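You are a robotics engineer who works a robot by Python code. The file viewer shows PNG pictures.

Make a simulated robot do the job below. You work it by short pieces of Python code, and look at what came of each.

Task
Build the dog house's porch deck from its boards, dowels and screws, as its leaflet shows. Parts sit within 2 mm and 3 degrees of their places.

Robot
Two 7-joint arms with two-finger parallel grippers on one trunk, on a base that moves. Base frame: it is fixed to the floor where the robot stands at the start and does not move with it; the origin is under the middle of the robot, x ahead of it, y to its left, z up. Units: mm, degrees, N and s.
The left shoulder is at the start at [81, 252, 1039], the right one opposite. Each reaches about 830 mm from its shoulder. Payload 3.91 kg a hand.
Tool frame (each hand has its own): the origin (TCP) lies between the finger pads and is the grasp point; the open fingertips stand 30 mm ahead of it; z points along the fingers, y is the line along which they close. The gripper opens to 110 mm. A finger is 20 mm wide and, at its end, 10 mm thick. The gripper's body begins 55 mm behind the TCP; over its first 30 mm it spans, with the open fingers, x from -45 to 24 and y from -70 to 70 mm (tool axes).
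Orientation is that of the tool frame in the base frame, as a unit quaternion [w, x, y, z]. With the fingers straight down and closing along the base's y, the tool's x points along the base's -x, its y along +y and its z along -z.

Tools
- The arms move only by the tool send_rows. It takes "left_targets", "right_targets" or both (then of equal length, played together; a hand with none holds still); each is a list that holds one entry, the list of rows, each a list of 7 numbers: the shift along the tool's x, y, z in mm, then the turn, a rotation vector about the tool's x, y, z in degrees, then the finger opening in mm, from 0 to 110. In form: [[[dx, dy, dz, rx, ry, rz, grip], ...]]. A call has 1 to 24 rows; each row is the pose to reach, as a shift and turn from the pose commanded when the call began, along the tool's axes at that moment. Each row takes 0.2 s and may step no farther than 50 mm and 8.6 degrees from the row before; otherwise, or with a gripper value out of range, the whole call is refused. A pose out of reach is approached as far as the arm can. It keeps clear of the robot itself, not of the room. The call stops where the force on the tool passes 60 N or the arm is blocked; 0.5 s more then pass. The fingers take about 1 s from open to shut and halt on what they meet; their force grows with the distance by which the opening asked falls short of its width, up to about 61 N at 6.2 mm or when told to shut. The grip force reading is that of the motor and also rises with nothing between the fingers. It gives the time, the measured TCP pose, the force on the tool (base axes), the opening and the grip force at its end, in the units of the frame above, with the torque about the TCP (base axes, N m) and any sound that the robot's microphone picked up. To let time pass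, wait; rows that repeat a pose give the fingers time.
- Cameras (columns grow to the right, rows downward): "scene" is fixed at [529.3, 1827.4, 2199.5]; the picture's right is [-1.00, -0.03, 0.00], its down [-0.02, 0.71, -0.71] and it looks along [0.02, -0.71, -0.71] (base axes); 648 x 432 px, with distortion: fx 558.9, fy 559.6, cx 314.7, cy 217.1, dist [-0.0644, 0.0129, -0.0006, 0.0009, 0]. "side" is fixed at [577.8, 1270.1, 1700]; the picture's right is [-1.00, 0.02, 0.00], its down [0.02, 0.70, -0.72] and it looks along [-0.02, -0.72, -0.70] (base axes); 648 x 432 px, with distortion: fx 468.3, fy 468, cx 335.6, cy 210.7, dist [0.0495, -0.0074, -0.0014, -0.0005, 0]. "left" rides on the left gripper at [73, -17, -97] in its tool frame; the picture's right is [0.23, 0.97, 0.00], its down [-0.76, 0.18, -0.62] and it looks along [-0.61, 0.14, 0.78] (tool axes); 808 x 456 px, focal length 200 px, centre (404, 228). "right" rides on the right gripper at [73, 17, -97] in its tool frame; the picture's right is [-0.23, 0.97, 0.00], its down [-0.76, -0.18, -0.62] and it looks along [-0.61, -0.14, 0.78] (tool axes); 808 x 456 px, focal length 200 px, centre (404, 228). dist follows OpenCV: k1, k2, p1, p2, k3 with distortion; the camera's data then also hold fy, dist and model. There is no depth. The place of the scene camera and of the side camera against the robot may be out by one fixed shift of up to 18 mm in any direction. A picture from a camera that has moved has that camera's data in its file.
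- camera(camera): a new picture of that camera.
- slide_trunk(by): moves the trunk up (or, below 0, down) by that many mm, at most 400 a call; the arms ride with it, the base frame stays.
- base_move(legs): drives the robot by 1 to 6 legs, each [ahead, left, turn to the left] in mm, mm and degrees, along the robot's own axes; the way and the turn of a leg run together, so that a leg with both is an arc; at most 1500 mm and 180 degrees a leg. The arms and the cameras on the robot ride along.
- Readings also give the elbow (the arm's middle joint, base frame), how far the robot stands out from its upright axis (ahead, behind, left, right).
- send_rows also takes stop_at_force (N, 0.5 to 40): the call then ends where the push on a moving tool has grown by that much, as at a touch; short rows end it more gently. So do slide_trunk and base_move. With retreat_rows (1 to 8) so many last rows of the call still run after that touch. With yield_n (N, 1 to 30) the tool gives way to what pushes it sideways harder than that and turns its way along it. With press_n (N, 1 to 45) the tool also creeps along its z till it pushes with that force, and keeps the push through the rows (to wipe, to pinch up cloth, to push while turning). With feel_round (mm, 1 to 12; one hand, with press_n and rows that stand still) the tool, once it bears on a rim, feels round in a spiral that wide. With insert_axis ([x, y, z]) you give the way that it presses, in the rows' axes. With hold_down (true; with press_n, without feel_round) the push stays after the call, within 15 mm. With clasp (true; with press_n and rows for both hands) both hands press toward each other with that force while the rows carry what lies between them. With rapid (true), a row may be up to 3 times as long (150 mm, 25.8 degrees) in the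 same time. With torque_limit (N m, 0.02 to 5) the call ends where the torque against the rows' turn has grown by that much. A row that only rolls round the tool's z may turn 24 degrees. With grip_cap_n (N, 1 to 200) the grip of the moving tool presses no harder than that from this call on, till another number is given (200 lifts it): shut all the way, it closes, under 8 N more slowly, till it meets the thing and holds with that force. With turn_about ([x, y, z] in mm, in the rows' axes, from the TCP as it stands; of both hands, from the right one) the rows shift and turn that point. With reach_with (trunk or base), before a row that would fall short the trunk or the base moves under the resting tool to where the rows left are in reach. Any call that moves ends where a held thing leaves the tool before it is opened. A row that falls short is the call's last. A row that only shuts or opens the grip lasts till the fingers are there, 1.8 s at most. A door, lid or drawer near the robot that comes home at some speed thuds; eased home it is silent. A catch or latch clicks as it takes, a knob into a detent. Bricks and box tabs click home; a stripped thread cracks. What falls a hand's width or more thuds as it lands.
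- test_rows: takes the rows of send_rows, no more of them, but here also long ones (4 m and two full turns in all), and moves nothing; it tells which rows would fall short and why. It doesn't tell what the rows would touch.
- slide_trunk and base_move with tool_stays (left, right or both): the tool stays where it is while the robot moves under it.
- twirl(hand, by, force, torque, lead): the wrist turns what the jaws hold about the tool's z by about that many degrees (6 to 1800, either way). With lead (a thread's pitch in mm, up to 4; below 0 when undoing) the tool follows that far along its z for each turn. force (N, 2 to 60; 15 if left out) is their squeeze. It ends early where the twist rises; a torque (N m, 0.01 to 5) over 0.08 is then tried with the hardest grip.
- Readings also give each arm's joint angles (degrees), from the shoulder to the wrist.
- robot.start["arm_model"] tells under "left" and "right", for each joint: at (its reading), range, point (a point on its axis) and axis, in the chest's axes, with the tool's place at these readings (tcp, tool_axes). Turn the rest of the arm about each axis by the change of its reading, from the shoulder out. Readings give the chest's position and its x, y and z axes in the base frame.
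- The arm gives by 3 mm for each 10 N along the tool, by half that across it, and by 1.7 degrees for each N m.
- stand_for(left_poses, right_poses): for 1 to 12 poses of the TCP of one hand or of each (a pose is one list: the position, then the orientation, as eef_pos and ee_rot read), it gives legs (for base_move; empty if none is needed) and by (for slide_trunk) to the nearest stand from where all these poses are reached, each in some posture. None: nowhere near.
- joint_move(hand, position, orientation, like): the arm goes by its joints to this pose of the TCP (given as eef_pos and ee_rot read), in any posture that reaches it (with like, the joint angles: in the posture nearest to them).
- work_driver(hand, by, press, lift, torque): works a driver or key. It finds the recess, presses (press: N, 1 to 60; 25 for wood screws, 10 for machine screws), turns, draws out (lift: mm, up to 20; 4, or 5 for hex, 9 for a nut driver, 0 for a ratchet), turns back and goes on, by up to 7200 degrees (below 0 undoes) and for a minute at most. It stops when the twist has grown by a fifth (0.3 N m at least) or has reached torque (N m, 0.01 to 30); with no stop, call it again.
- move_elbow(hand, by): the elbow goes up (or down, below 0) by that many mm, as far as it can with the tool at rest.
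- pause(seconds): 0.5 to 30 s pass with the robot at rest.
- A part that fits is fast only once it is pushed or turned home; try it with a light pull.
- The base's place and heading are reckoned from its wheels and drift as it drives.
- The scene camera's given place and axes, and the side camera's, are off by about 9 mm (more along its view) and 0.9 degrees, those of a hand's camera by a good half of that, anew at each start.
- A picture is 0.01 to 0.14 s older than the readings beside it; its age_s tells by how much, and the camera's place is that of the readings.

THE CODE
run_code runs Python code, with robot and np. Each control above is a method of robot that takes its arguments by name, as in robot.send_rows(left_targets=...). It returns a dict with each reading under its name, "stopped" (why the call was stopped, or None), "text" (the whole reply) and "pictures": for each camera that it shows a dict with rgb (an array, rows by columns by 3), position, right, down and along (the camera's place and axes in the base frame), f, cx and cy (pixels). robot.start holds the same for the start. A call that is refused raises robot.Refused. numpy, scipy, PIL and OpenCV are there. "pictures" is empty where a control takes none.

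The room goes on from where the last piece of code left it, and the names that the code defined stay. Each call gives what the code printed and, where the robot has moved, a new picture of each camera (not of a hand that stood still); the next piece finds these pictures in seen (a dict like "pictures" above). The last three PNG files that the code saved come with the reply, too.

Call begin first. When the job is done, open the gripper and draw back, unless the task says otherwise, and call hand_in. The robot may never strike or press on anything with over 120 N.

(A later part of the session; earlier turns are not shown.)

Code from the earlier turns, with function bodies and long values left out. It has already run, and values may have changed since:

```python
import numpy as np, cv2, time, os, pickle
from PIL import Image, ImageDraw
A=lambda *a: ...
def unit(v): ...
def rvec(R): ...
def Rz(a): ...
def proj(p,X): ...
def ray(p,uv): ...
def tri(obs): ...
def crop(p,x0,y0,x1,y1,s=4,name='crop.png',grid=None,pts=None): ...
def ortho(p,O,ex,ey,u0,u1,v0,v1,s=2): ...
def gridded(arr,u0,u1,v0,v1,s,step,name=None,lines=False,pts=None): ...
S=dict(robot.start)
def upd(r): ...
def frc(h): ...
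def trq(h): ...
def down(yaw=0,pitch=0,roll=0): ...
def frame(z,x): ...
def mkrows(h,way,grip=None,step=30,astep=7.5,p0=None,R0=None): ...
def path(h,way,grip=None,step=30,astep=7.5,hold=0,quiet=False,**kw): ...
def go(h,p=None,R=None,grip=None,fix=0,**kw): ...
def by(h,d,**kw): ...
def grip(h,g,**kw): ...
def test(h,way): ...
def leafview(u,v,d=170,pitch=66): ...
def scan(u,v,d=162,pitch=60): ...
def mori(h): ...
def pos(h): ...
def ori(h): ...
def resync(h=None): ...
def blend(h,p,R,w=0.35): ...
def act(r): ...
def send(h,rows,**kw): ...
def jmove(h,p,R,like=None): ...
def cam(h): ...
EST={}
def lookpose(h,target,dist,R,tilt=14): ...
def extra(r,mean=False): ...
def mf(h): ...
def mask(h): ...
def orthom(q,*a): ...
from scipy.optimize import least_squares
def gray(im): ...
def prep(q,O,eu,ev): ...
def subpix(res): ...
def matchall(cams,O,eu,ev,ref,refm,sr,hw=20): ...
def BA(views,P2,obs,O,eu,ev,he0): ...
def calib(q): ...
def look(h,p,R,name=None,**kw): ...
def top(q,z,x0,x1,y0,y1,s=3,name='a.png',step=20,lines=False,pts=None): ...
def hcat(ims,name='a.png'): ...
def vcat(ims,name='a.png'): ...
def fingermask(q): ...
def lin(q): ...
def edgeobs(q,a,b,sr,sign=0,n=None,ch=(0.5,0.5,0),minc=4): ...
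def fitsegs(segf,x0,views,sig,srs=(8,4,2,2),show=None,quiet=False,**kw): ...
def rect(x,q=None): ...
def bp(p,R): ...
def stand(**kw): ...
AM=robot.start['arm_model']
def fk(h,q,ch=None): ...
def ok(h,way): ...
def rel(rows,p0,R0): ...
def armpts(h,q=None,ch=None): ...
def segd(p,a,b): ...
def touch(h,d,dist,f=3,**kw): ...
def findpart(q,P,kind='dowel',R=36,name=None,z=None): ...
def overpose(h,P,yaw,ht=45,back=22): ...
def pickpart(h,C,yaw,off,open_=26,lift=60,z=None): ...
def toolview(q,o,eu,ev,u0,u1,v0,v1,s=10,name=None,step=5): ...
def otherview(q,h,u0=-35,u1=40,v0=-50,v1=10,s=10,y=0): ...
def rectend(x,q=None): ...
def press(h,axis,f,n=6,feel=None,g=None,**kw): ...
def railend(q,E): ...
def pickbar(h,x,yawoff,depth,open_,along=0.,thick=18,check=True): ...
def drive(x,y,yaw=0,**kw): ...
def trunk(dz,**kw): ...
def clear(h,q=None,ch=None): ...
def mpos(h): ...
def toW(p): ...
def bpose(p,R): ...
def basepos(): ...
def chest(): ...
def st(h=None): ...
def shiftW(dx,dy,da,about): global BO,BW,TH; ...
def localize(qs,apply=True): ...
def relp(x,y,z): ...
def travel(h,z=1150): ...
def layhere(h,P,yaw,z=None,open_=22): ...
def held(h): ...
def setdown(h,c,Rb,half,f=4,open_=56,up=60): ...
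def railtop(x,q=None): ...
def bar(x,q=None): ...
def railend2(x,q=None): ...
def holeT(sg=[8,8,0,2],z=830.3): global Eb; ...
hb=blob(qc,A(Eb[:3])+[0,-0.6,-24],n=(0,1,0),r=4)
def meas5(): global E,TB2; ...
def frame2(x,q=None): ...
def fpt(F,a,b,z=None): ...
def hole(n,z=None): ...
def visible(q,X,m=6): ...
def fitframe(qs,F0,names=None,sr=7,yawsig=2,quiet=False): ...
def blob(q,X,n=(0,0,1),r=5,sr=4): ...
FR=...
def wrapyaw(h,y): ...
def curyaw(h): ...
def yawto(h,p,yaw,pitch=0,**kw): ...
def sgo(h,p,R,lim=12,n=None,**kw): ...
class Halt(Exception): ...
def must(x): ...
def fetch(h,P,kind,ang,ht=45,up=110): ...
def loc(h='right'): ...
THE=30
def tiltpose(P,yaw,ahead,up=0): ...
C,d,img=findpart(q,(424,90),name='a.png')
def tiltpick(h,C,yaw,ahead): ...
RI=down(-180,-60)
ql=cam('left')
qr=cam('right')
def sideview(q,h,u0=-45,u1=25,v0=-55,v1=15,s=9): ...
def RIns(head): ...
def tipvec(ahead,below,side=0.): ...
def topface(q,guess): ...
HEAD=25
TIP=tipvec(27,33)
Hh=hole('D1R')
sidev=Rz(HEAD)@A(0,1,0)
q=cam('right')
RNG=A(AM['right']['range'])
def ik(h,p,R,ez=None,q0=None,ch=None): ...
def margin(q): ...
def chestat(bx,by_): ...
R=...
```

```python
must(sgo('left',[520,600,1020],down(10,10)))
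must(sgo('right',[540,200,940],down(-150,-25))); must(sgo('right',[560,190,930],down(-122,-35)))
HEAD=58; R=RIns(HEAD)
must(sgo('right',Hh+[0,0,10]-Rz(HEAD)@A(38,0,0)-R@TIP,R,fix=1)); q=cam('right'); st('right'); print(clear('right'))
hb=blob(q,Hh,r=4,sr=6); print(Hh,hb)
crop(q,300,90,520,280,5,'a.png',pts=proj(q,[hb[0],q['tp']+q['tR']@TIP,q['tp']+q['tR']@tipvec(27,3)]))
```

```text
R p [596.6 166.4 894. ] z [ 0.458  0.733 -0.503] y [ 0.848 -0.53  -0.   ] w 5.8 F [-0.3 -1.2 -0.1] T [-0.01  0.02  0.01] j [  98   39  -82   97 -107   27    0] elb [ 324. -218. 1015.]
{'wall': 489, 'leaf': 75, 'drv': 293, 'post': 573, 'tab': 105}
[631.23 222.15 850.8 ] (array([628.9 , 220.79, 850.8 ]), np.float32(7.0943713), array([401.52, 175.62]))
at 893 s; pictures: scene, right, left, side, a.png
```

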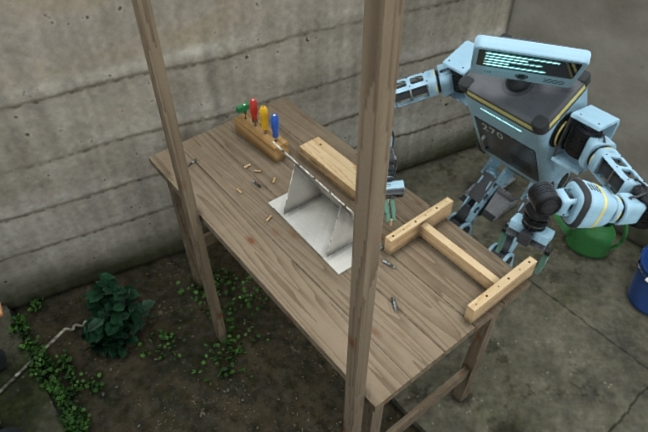

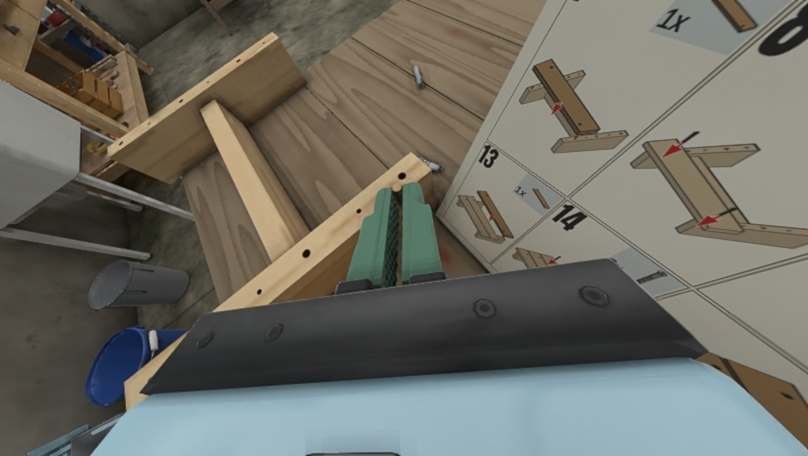

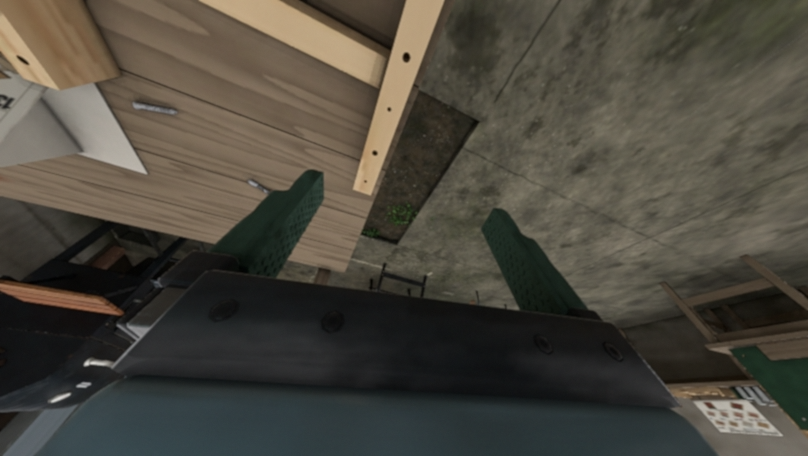

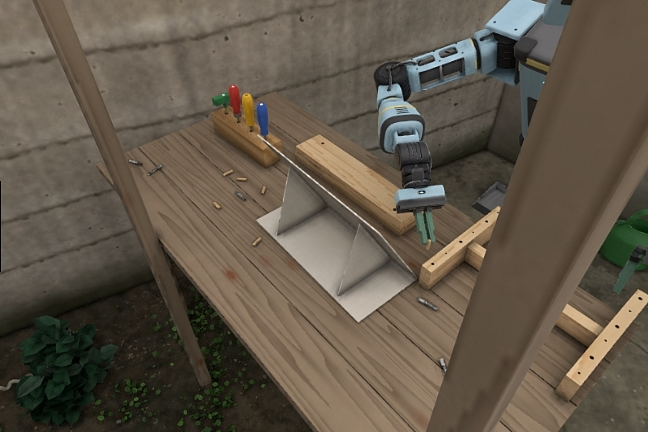

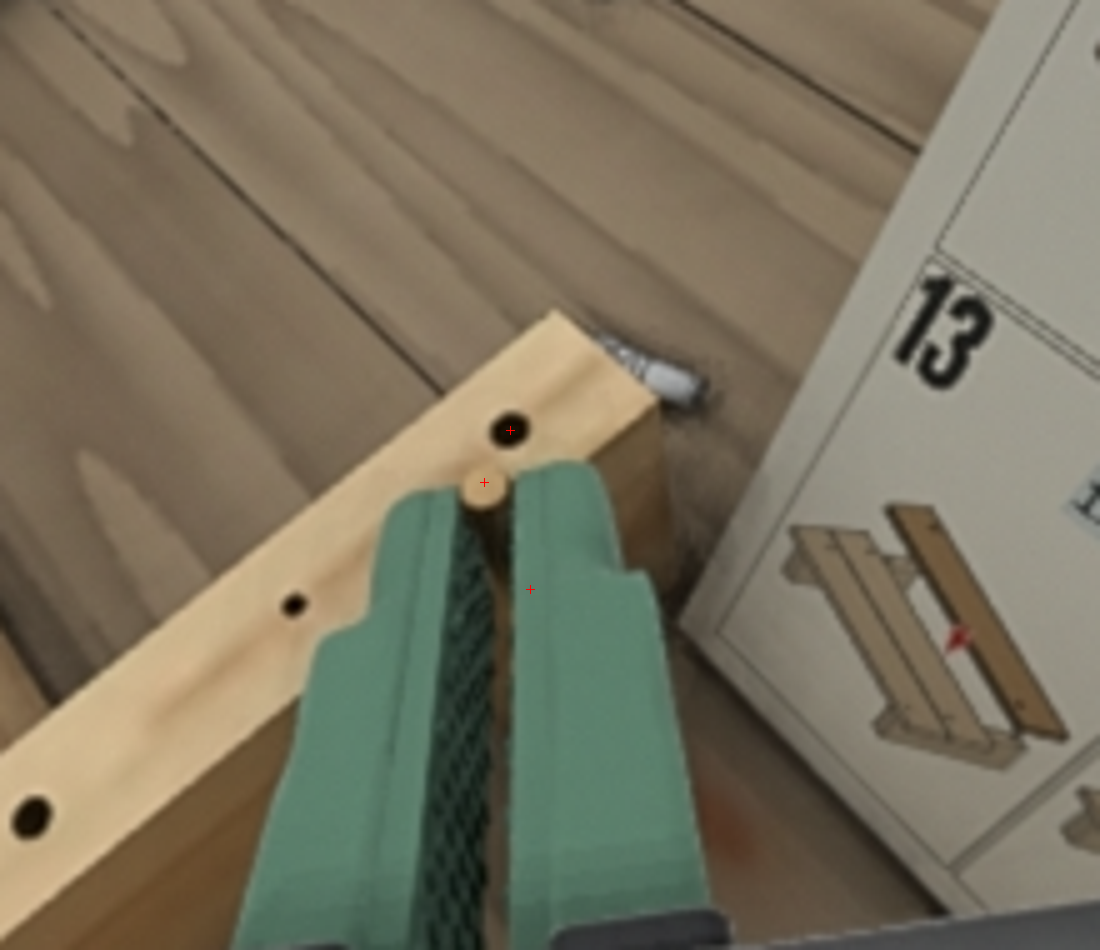

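```python
import inspect
names=['send','path','go','by','grip','touch','press','sgo','resync','fitframe','blob','hole','visible','findpart','overpose','pickpart','layhere','fetch','tiltpose','tiltpick','RIns','tipvec','cam','loc','drive','act','travel','st','top','crop']
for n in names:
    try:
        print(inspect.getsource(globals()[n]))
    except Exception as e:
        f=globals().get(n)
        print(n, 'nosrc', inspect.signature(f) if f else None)
st()
```

```text
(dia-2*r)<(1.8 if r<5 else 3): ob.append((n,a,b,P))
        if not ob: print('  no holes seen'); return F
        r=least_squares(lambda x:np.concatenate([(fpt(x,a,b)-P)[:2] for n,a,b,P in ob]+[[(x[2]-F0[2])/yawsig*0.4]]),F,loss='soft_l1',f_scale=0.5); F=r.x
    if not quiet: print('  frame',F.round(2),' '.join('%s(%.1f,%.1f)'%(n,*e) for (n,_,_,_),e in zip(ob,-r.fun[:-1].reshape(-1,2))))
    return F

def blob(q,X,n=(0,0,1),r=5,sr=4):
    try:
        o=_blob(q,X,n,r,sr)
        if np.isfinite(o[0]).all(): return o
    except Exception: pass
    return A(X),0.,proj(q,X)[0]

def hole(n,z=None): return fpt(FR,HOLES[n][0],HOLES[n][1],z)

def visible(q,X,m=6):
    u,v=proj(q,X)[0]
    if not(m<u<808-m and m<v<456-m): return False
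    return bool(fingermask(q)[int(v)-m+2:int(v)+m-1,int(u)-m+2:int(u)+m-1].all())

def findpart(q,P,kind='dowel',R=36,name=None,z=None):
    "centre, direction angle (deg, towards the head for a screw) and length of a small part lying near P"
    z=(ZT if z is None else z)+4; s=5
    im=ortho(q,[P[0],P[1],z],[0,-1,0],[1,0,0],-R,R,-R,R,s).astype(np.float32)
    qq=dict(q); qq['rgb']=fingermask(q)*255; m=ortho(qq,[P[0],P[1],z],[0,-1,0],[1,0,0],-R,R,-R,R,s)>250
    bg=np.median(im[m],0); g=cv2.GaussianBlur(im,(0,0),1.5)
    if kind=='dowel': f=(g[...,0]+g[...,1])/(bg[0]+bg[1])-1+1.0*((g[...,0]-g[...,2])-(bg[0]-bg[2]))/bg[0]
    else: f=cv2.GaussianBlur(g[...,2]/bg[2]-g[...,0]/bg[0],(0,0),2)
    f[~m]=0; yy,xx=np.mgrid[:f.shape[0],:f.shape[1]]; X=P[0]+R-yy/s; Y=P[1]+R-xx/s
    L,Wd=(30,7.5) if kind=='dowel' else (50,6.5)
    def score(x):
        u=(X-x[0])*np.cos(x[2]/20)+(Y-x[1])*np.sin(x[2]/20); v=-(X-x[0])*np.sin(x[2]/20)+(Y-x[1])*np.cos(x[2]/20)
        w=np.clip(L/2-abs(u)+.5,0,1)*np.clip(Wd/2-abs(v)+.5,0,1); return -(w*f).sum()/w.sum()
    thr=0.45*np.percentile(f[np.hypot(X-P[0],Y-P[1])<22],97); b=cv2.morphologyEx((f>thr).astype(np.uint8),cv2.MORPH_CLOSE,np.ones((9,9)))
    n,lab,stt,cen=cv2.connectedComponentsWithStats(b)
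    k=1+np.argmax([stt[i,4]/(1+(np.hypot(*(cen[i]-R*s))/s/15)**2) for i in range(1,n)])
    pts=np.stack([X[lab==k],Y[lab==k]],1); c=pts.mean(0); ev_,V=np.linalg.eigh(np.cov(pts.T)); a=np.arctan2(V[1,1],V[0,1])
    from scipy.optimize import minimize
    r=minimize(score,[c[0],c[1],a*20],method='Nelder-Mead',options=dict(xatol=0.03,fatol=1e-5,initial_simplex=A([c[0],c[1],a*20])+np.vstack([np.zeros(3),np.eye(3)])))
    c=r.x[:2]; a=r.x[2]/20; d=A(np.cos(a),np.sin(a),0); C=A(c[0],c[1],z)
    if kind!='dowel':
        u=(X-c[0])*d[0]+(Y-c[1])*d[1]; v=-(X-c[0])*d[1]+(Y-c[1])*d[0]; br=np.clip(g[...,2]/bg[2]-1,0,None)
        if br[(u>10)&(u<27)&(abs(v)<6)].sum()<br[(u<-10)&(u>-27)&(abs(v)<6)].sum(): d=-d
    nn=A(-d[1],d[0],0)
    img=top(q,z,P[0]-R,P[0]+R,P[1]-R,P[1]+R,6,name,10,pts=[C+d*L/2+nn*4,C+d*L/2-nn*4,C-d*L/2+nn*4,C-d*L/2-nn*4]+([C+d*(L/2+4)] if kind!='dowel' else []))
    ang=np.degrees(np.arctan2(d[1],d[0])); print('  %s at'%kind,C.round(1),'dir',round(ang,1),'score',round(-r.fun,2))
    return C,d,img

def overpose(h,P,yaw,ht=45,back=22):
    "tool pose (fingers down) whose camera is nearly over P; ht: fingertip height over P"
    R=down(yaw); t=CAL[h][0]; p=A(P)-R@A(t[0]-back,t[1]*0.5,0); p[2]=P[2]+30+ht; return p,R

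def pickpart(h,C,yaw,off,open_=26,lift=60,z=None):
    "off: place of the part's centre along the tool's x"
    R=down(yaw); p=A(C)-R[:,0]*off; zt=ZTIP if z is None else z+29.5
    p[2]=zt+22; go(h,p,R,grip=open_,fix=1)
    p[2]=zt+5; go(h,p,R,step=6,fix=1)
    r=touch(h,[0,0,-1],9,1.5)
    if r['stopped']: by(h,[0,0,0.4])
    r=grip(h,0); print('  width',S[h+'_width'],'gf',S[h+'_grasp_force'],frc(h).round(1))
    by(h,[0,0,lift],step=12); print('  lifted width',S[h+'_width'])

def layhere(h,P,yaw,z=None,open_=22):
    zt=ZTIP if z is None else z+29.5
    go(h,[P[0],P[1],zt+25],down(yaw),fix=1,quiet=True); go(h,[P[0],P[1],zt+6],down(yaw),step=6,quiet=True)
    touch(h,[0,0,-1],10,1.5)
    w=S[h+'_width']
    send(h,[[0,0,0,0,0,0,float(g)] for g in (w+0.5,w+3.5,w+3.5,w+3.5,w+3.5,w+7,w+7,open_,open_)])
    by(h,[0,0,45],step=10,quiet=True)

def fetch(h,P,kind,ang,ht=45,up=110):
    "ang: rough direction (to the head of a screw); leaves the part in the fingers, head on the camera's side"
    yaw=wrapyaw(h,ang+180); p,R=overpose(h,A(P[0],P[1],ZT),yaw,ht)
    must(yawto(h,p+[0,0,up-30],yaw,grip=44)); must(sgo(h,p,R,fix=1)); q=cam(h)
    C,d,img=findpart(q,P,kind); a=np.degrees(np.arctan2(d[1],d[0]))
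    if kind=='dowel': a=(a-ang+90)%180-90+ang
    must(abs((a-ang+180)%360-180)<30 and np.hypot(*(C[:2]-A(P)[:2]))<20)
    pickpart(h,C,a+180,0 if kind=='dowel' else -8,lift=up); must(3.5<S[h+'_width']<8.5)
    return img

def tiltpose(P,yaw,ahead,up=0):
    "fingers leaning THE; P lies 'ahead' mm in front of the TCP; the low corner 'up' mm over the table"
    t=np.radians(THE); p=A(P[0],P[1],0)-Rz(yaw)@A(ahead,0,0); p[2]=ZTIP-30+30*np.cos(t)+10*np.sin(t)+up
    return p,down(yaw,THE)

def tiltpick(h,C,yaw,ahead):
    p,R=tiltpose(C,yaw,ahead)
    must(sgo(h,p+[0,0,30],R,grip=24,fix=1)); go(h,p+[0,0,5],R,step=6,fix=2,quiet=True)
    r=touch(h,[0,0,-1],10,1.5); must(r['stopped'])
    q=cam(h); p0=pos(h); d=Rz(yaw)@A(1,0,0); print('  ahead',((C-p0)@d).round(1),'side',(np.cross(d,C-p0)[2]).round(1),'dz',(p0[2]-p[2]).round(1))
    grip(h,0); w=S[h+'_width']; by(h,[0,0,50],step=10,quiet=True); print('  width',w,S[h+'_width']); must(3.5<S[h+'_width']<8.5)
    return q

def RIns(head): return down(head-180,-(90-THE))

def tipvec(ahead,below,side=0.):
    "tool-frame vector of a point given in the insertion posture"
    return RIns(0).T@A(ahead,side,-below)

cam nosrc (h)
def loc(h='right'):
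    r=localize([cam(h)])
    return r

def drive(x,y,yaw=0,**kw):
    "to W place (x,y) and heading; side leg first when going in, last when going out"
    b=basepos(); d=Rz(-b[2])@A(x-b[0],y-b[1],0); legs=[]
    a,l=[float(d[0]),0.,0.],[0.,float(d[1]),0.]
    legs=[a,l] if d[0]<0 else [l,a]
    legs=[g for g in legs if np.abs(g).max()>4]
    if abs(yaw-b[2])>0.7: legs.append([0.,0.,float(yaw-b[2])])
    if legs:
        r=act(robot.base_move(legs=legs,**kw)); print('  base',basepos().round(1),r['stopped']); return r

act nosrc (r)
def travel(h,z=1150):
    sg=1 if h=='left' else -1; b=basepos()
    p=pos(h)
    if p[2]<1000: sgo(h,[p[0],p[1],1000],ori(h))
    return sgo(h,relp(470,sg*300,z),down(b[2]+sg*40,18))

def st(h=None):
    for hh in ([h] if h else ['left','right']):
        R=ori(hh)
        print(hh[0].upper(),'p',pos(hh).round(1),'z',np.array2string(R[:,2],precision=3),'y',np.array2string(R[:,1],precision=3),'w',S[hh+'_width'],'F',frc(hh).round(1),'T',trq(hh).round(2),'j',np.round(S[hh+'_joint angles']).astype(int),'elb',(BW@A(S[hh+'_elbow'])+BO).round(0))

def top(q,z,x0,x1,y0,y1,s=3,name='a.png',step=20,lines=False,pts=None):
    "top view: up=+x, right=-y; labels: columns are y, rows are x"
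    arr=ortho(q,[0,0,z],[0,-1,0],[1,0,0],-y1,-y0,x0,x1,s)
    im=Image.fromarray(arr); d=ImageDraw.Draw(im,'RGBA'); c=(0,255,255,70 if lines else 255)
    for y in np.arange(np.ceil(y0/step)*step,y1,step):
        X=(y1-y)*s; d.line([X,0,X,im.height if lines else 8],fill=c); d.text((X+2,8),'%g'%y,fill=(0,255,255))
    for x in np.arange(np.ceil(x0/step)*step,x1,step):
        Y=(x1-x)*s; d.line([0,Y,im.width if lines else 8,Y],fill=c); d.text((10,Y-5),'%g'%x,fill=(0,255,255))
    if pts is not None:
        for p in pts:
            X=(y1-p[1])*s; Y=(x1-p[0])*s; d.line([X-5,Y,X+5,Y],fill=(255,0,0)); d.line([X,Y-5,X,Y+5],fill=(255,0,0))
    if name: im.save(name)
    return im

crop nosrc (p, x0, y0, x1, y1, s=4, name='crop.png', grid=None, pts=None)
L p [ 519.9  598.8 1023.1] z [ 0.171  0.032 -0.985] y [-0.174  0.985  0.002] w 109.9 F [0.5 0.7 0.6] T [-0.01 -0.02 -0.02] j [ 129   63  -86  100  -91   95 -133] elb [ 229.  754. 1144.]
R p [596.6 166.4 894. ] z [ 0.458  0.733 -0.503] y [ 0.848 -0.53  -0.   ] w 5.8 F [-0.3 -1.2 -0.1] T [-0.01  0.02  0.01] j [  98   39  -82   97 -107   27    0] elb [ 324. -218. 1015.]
at 893 s; pictures: none, as the robot has not moved
```

```python
q=cam('right'); FR=fitframe([q],FR); print(hole('D1R'), hb)
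print(pos('right')+ori('right')@TIP, TIP)
Image.fromarray(q['rgb']).resize((1616,912),Image.BICUBIC).save('a.png')
ql=cam('left'); Image.fromarray(ql['rgb']).save('b.png')
```

```text
frame [500.67 396.54   0.09] D2R(-0.0,-0.0)
[628.95 220.74 850.8 ] (array([628.9 , 220.79, 850.8 ]), np.float32(7.0943713), array([401.52, 175.62]))
[610.79 189.21 860.93] [-15.08   0.    39.88]
at 893 s; pictures: a.png, b.png
```

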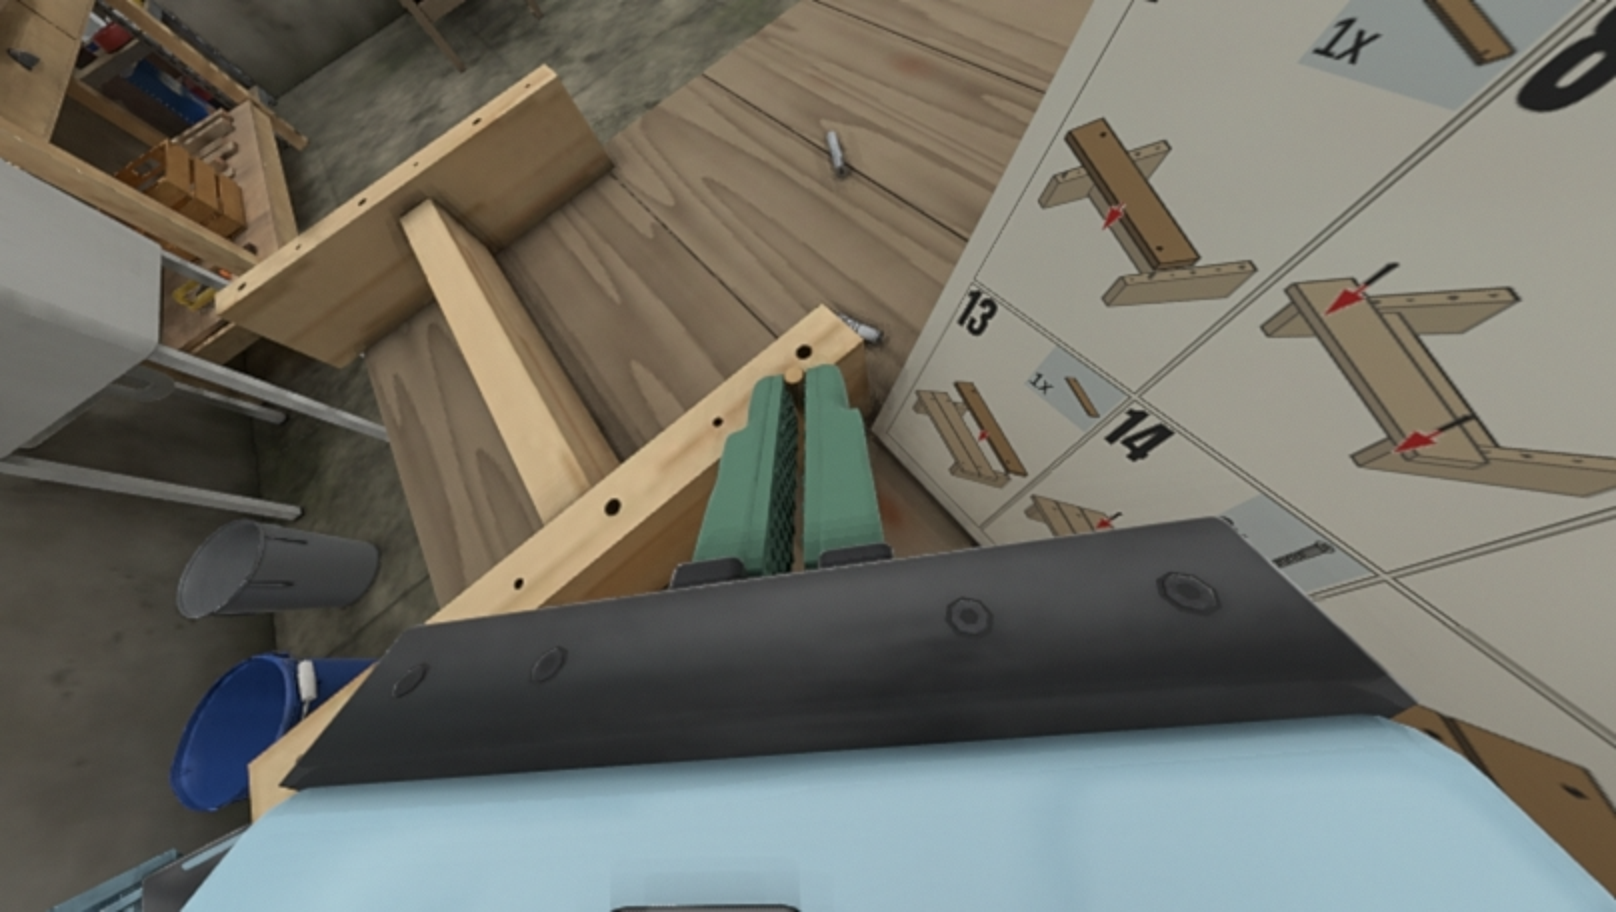

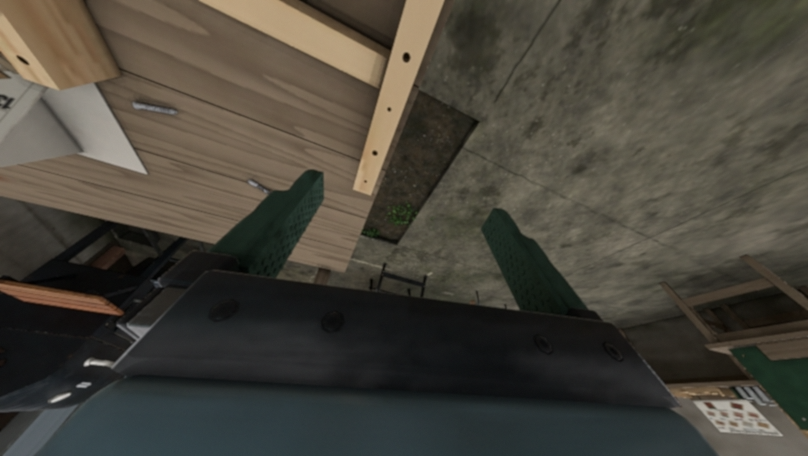

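```python
h='right'
def ray(q,u,v): return unit(q['along']+q['right']*(u-q['cx'])/q['f']+q['down']*(v-q['cy'])/q['f'])
print(q.keys())
tR=q['tR']; tp=q['tp']; 
d=ray(q,396.7,187.7); 
for zz in (-2.5,-3.5,-4.5):
    t=(tp[2]+zz-q['position'][2])/d[2]; P=q['position']+d*t-tp; print(zz,(Rz(-58)@P).round(1))
R=RIns(58); H=hole('D1R')
go(h,H+[0,0,5]-R@TIP,R,step=10,fix=2)
q=cam(h); F2=fitframe([q],FR); print('tip',(pos(h)+ori(h)@TIP).round(1),'hole',fpt(F2,128,-176).round(1))
crop(q,300,120,500,280,6,'a.png')
```

```text
dict_keys(['position', 'right', 'down', 'along', 'f', 'cx', 'cy', 'age_s', 'rgb', 'hand', 'w', 'pos0', 'R0', 'mp', 'mR', 'tp', 'tR', 'base', 'mask'])
-2.5 [25.4 -0.1 -2.5]
-3.5 [26.1  0.  -3.5]
-4.5 [26.7  0.2 -4.5]
  no holes seen
tip [628.9 220.8 855.9] hole [628.9 220.7 850.8]
at 895 s; pictures: scene, right, side, a.png
```

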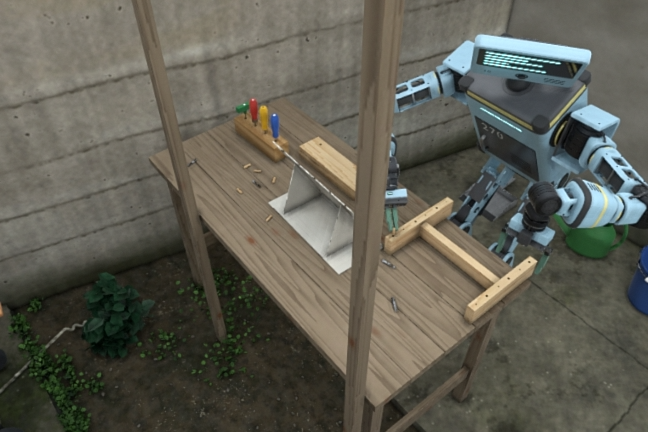

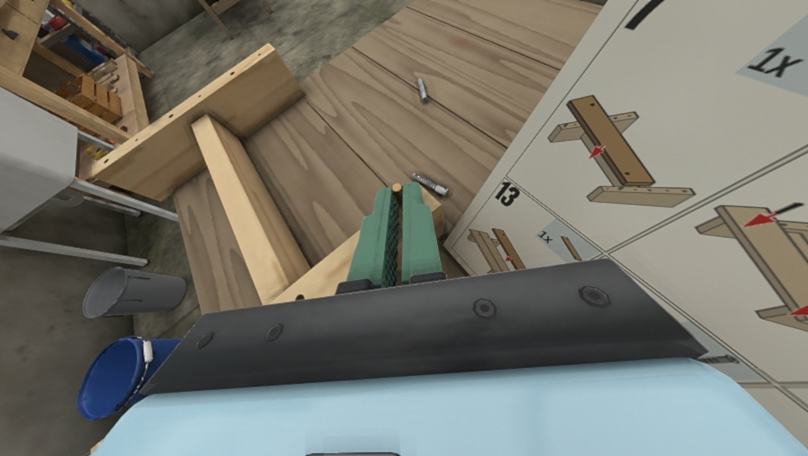

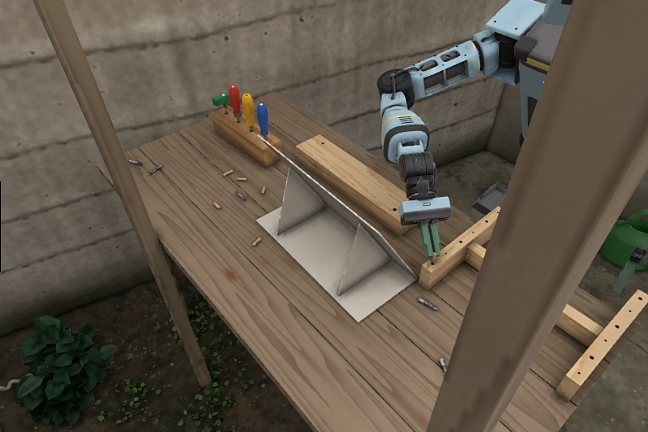

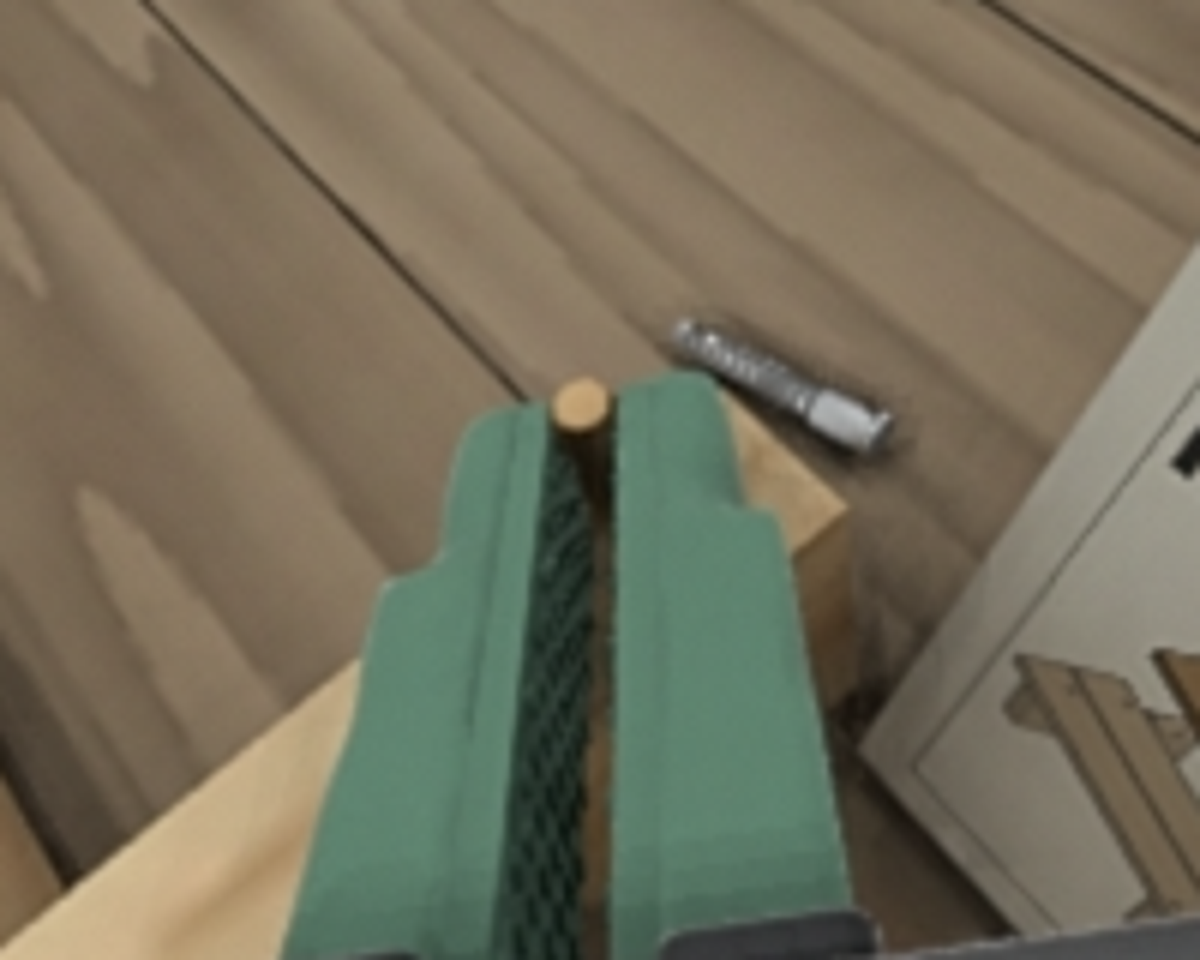

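```python
TIP=tipvec(26.6,33)
go(h,H+[0,0,3]-R@TIP,R,step=3,fix=2,quiet=True)
r=touch(h,[0,0,-1],10,6); print('tip',(pos(h)+ori(h)@TIP).round(1), 'meas',(mpos(h)+ori(h)@TIP).round(1), trq(h))
```

```text
touch: force [615.3 201.8 883.3] [-0.1  0.2  0.3]
tip [629.6 224.4 850.4] meas [629.6 224.4 850.4] [ 0.04 -0.04  0.  ]
at 898 s; pictures: scene, right, side
```

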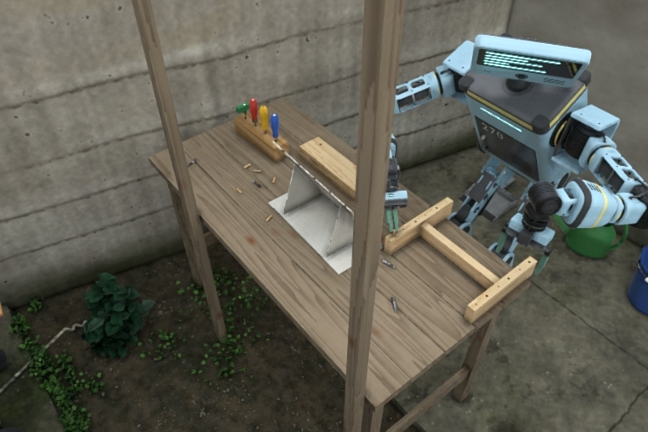

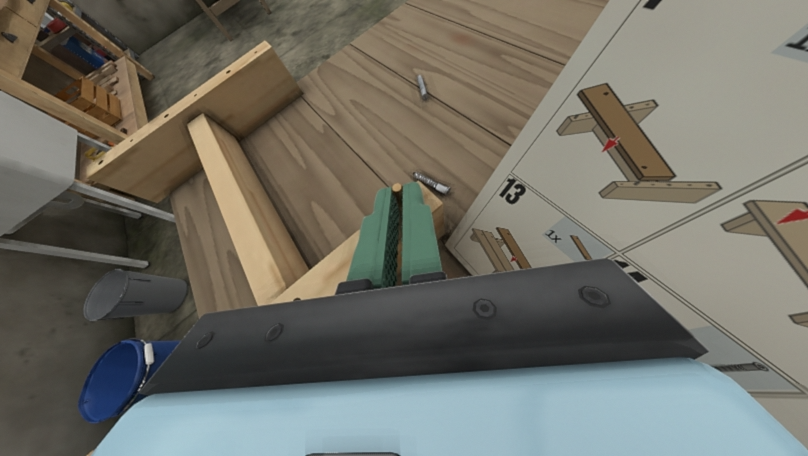

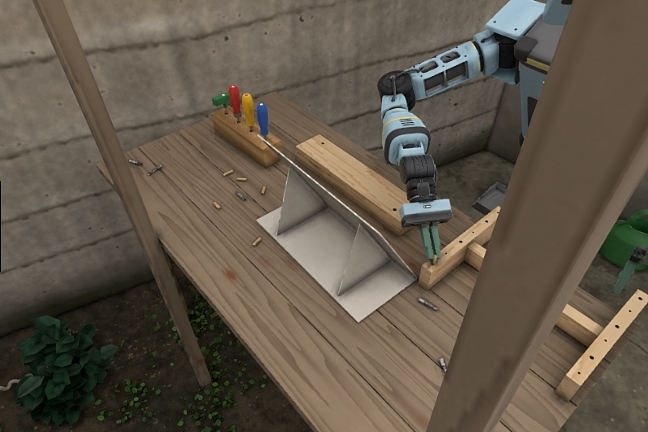

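```python
print(r['text'][:900]); st(h); print(rvec(R.T@ori(h)))
go(h,H+[0,0,4]-R@TIP,R,step=3,fix=2,quiet=True); print('tip',(mpos(h)+ori(h)@TIP).round(1),rvec(R.T@ori(h)).round(1))
go(h,H+[0,0,1.5]-R@TIP,R,step=3,fix=0,quiet=True); print('tip',(mpos(h)+ori(h)@TIP).round(1),rvec(R.T@ori(h)).round(1),frc(h))
q=cam(h);crop(q,300,120,500,280,6,'a.png')
```

```text
clock: 897.9
left_eef_pos: [-0.8, 802.7, 1023.4]
left_ee_rot: [0.078, -0.435, 0.896, 0.039]
left_ft_force: [-0.2, 0.3, -0.5]
left_wrist_torque: [0.03, 0.0, -0.02]
left_width: 109.9
left_grasp_force: 0.1
left_joint angles: [128.9, 62.8, -86.2, 100.0, -90.7, 95.0, -133.3]
left_elbow: [-321.4, 725.3, 1143.7]
right_eef_pos: [334.2, 569.2, 883.3]
right_ee_rot: [-0.383, 0.561, 0.658, 0.324]
right_ft_force: [-0.2, 0.1, 0.3]
right_wrist_torque: [0.06, 0.0, 0.0]
right_width: 5.8
right_grasp_force: 60.7
right_joint angles: [97.5, 32.1, -82.3, 90.4, -108.6, 26.2, 0.8]
right_elbow: [384.5, 99.8, 1005.5]
right joints allow a turn about the tool's z of: [220.0, -250.0]
trunk travel left (down, up): [-376.0, 138.0]
robot x, y, heading: [-142.5, 168.2, 42.3]
stands out: [652.0, 299.0, 603.0, 474.0]
chest position: [-104.5, 199.7, 1121.1]
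chest axes: [[0.6504, 0.586, -0.4834], [-0.6694, 0.7429, 0.0], [0.
R p [615.3 201.8 883.3] z [ 0.464  0.733 -0.496] y [ 0.844 -0.537 -0.003] w 5.8 F [-0.1  0.2  0.3] T [ 0.04 -0.04  0.  ] j [  98   32  -82   90 -109   26    1] elb [ 341. -182. 1006.]
[-0.29  0.24  0.39]
tip [629.  219.7 854.8] [ 0.1 -0.  -0. ]
tip [629.2 219.7 851.9] [ 0.1 -0.  -0. ] [ 0.38  0.73 -0.6 ]
at 901 s; pictures: scene, side, a.png
```

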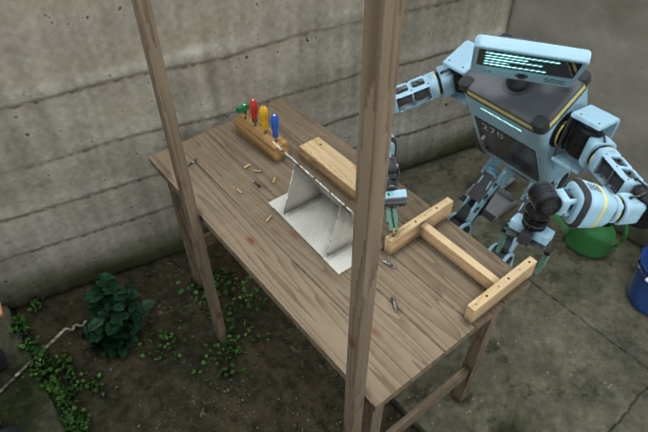

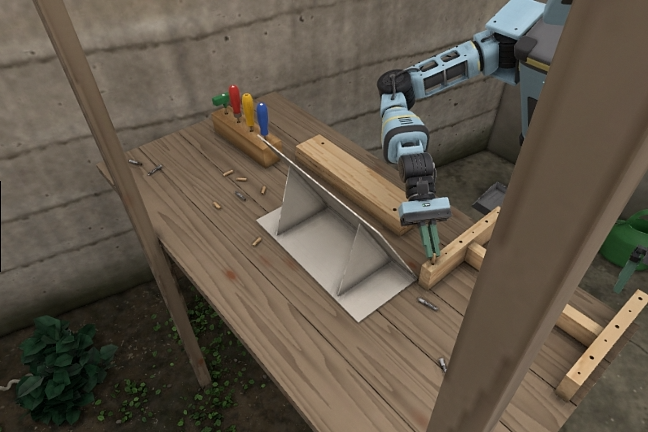

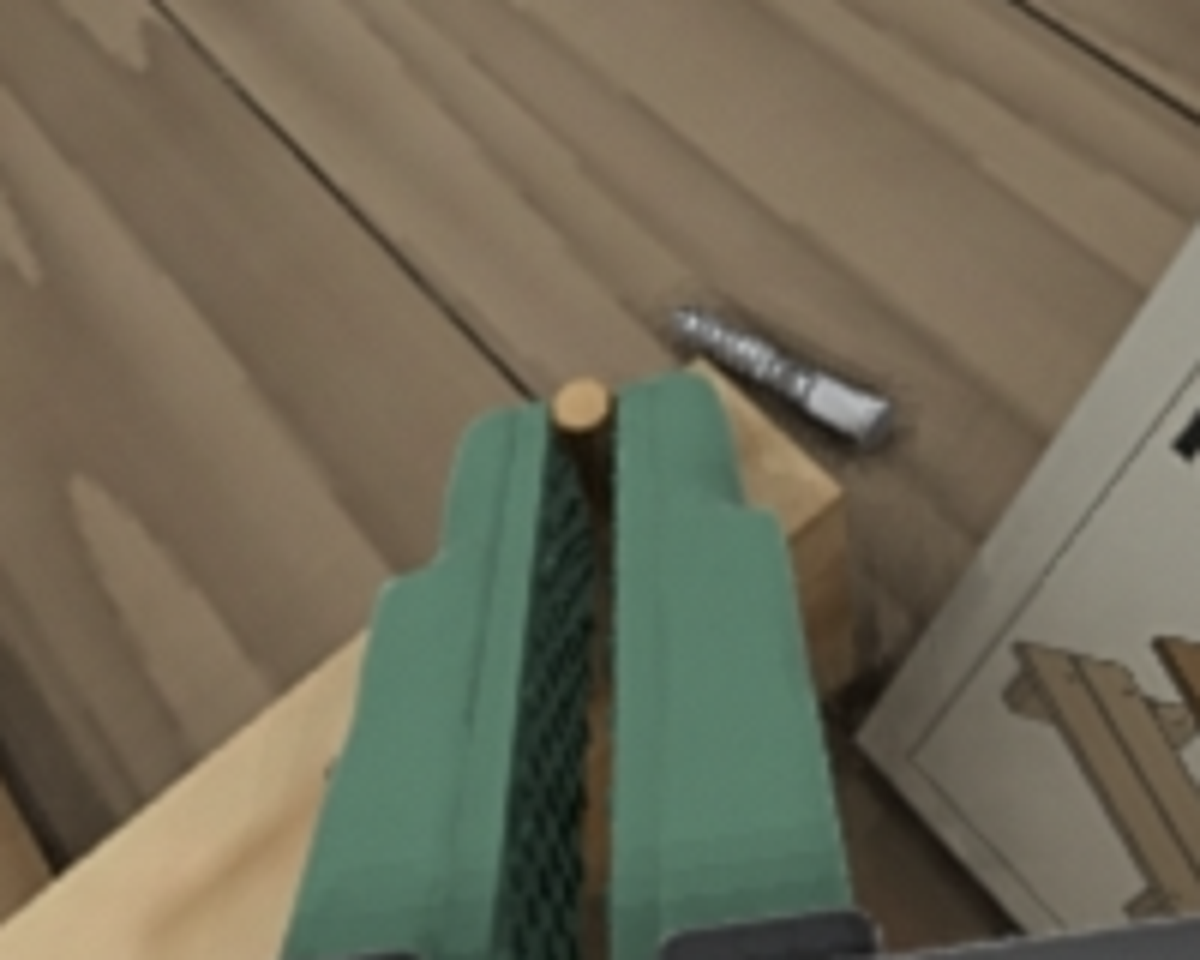

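```python
def tip(h='right'): return mpos(h)+ori(h)@TIP
st(h)
for i in range(3):
    e=H-tip(); e[2]=0
    if np.linalg.norm(e)<0.4: break
    by(h,e,quiet=True); print(tip().round(1))
for i in range(4):
    by(h,[0,0,-1.2],quiet=True,hold=1); print(tip().round(1),pos(h).round(1),frc(h).round(1),np.round(S[h+'_joint angles'],1))
    if frc(h)[2]>8: break
```

```text
R p [615.  197.7 885.8] z [ 0.457  0.735 -0.501] y [ 0.849 -0.529 -0.001] w 5.8 F [ 0.4  0.7 -0.6] T [0.01 0.04 0.  ] j [  98   33  -82   91 -107   26   -1] elb [ 343. -185. 1009.]
[626.9 220.8 852.9]
[628.9 221.1 853. ]
[631.  221.7 850.5] [616.2 198.7 884.3] [ 0.4 -0.8  0.6] [  97.8   32.2  -82.2   90.  -106.4   26.4   -1.5]
[630.6 220.9 849.4] [616.3 198.6 882.9] [ 0.   0.4 -0.7] [  97.7   32.2  -82.2   89.9 -106.4   26.4   -1.6]
[630.6 222.  848.7] [616.4 198.9 881.8] [-0.3 -0.4 -0.4] [  97.6   31.9  -82.3   89.6 -106.4   26.2   -1.8]
[630.5 221.8 848.7] [616.5 199.  880.9] [-1.4  1.3 -0.1] [  97.5   31.9  -82.3   89.4 -105.8   26.    -2.4]
at 904 s; pictures: scene, right, side
```

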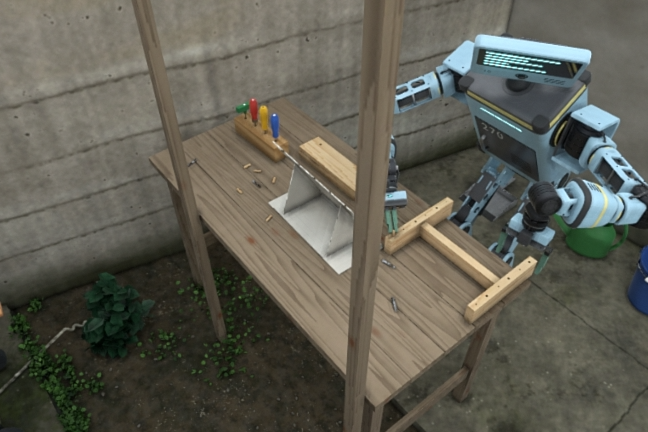

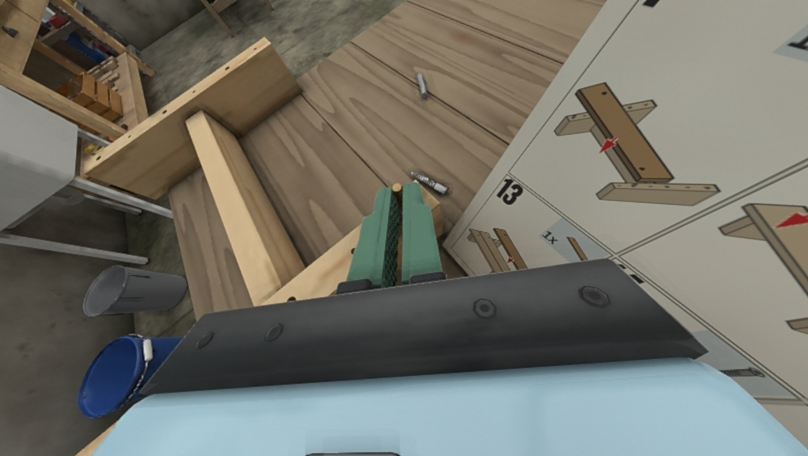

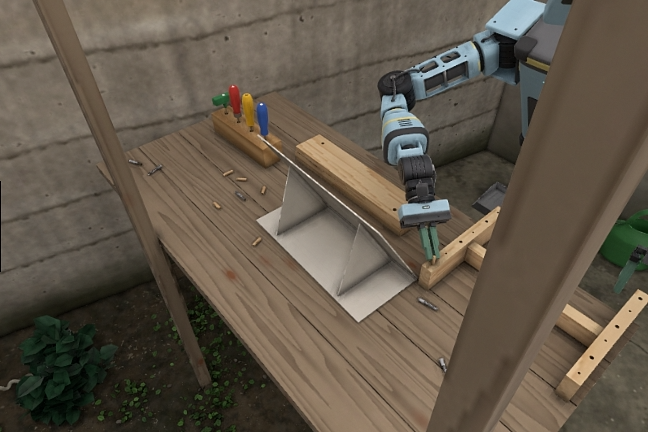

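```python
for i in range(5):
    by(h,[0,0,-1.5],quiet=True,hold=2); print(tip().round(1),pos(h).round(1),frc(h).round(1),trq(h).round(2),rvec(R.T@ori(h)).round(1))
    if frc(h)[2]>12: break
q=cam(h);crop(q,300,120,500,280,6,'a.png')
```

```text
[630.4 221.7 847.2] [616.5 199.  879.6] [-2.   0.9  2. ] [0.04 0.03 0.06] [ 0.3 -0.  -0. ]
[630.2 221.2 846.3] [616.4 198.8 878.5] [-2.7 -1.1  4. ] [ 0.11 -0.01  0.11] [ 0.3  0.  -0.1]
[630.7 221.3 845.8] [616.5 198.7 877.5] [-0.3 -0.5  6.1] [ 0.13 -0.05  0.02] [ 0.3  0.2 -0.1]
[630.3 221.8 844.6] [616.4 198.8 876.5] [-1.8 -0.1  8.2] [ 0.1  -0.06  0.08] [ 0.3  0.2 -0.1]
[630.3 221.9 844.4] [616.4 198.9 875.6] [-3.5 -0.5  8.9] [ 0.07 -0.06  0.1 ] [ 0.2  0.3 -0.1]
at 907 s; pictures: scene, right, side, a.png
```

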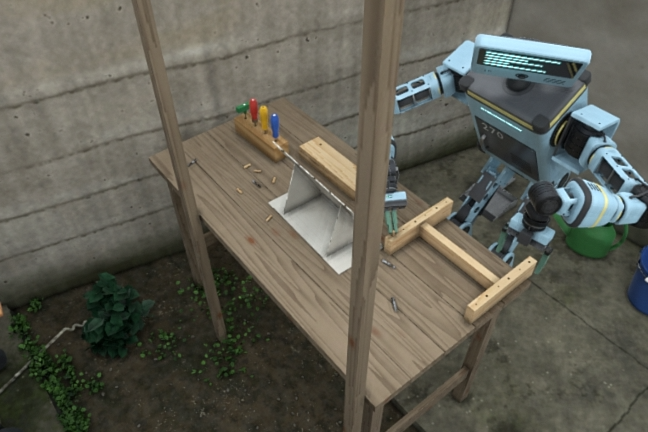

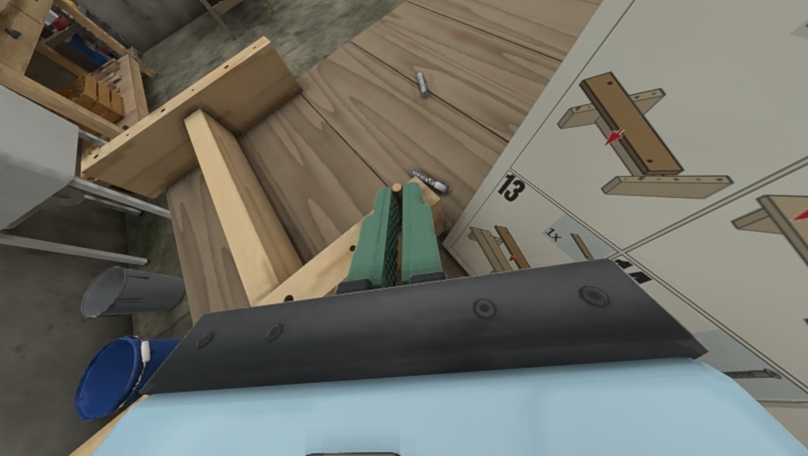

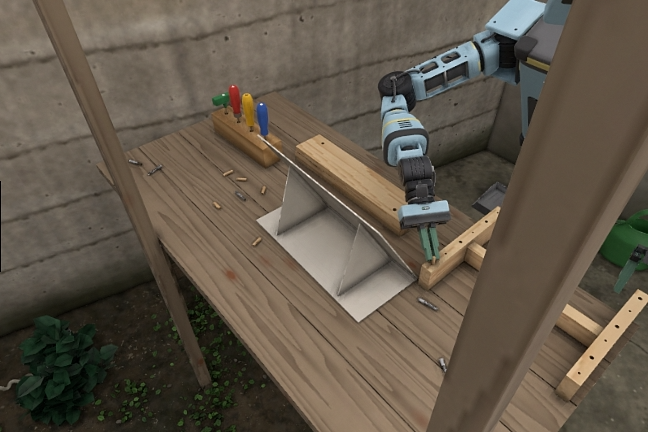

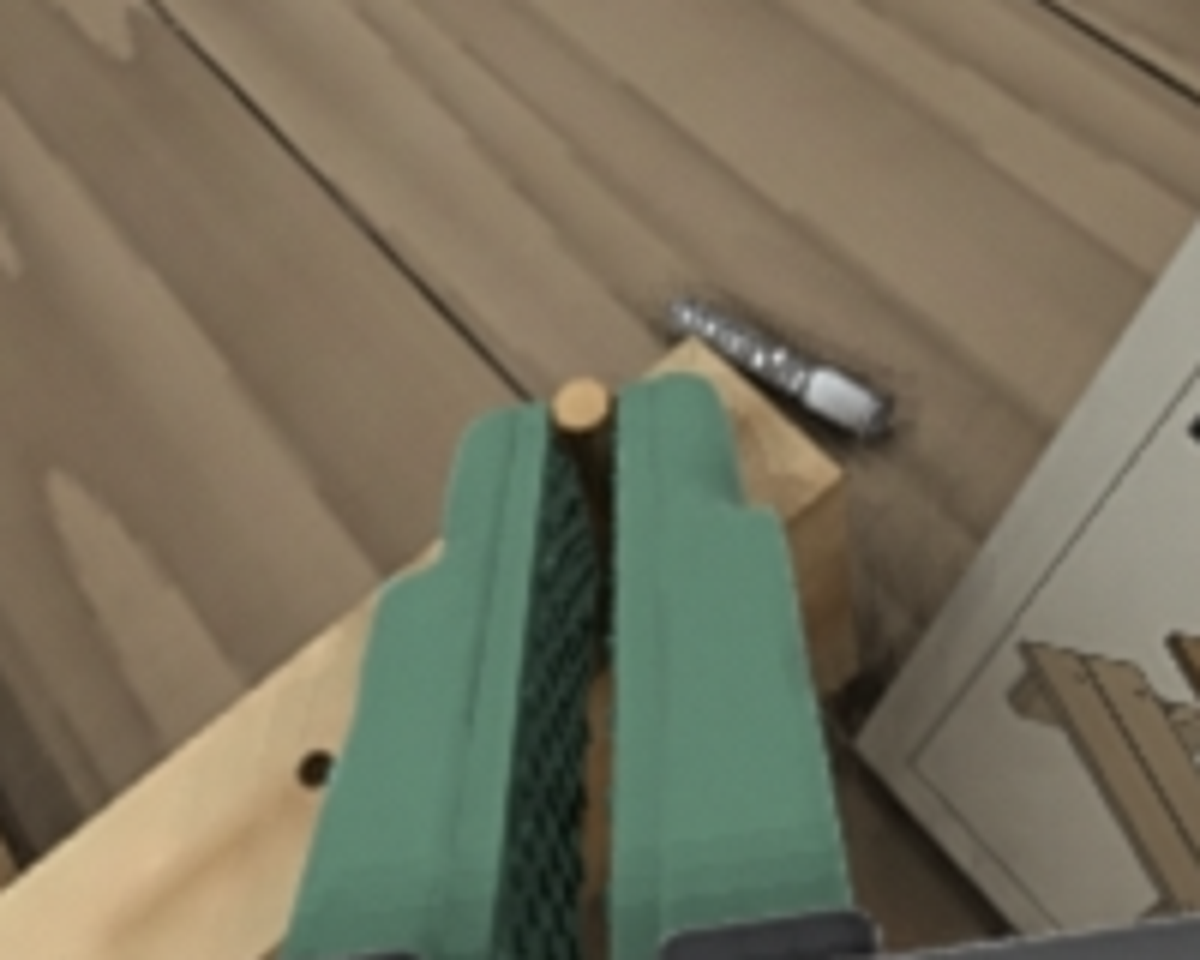

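```python
by(h,[-0.6,0,-2.5],quiet=True,hold=2); print(tip().round(1),frc(h).round(1))
by(h,[0,0,3.0],quiet=True,hold=2); print(tip().round(1),frc(h).round(1))
w=S[h+'_width']
send(h,[[0,0,0,0,0,0,float(g)] for g in (w+0.5,w+3.5,w+3.5,w+3.5,w+7,w+7,24,24)])
by(h,-ori(h)[:,2]*30+A(0,0,15),step=10,quiet=True)
q=cam(h);crop(q,300,100,500,280,6,'a.png'); st(h)
```

```text
[630.5 220.9 843.8] [-1.4 -0.8 10.2]
[630.7 220.9 843.8] [-1.9  0.9  6.2]
R p [602.7 177.7 903.2] z [ 0.456  0.738 -0.497] y [ 0.851 -0.526  0.001] w 23.9 F [ 0.1 -0.1 -0.2] T [-0.02  0.02 -0.02] j [  98   37  -81   96 -106   28    0] elb [ 331. -209. 1017.]
at 913 s; pictures: scene, right, side, a.png
```

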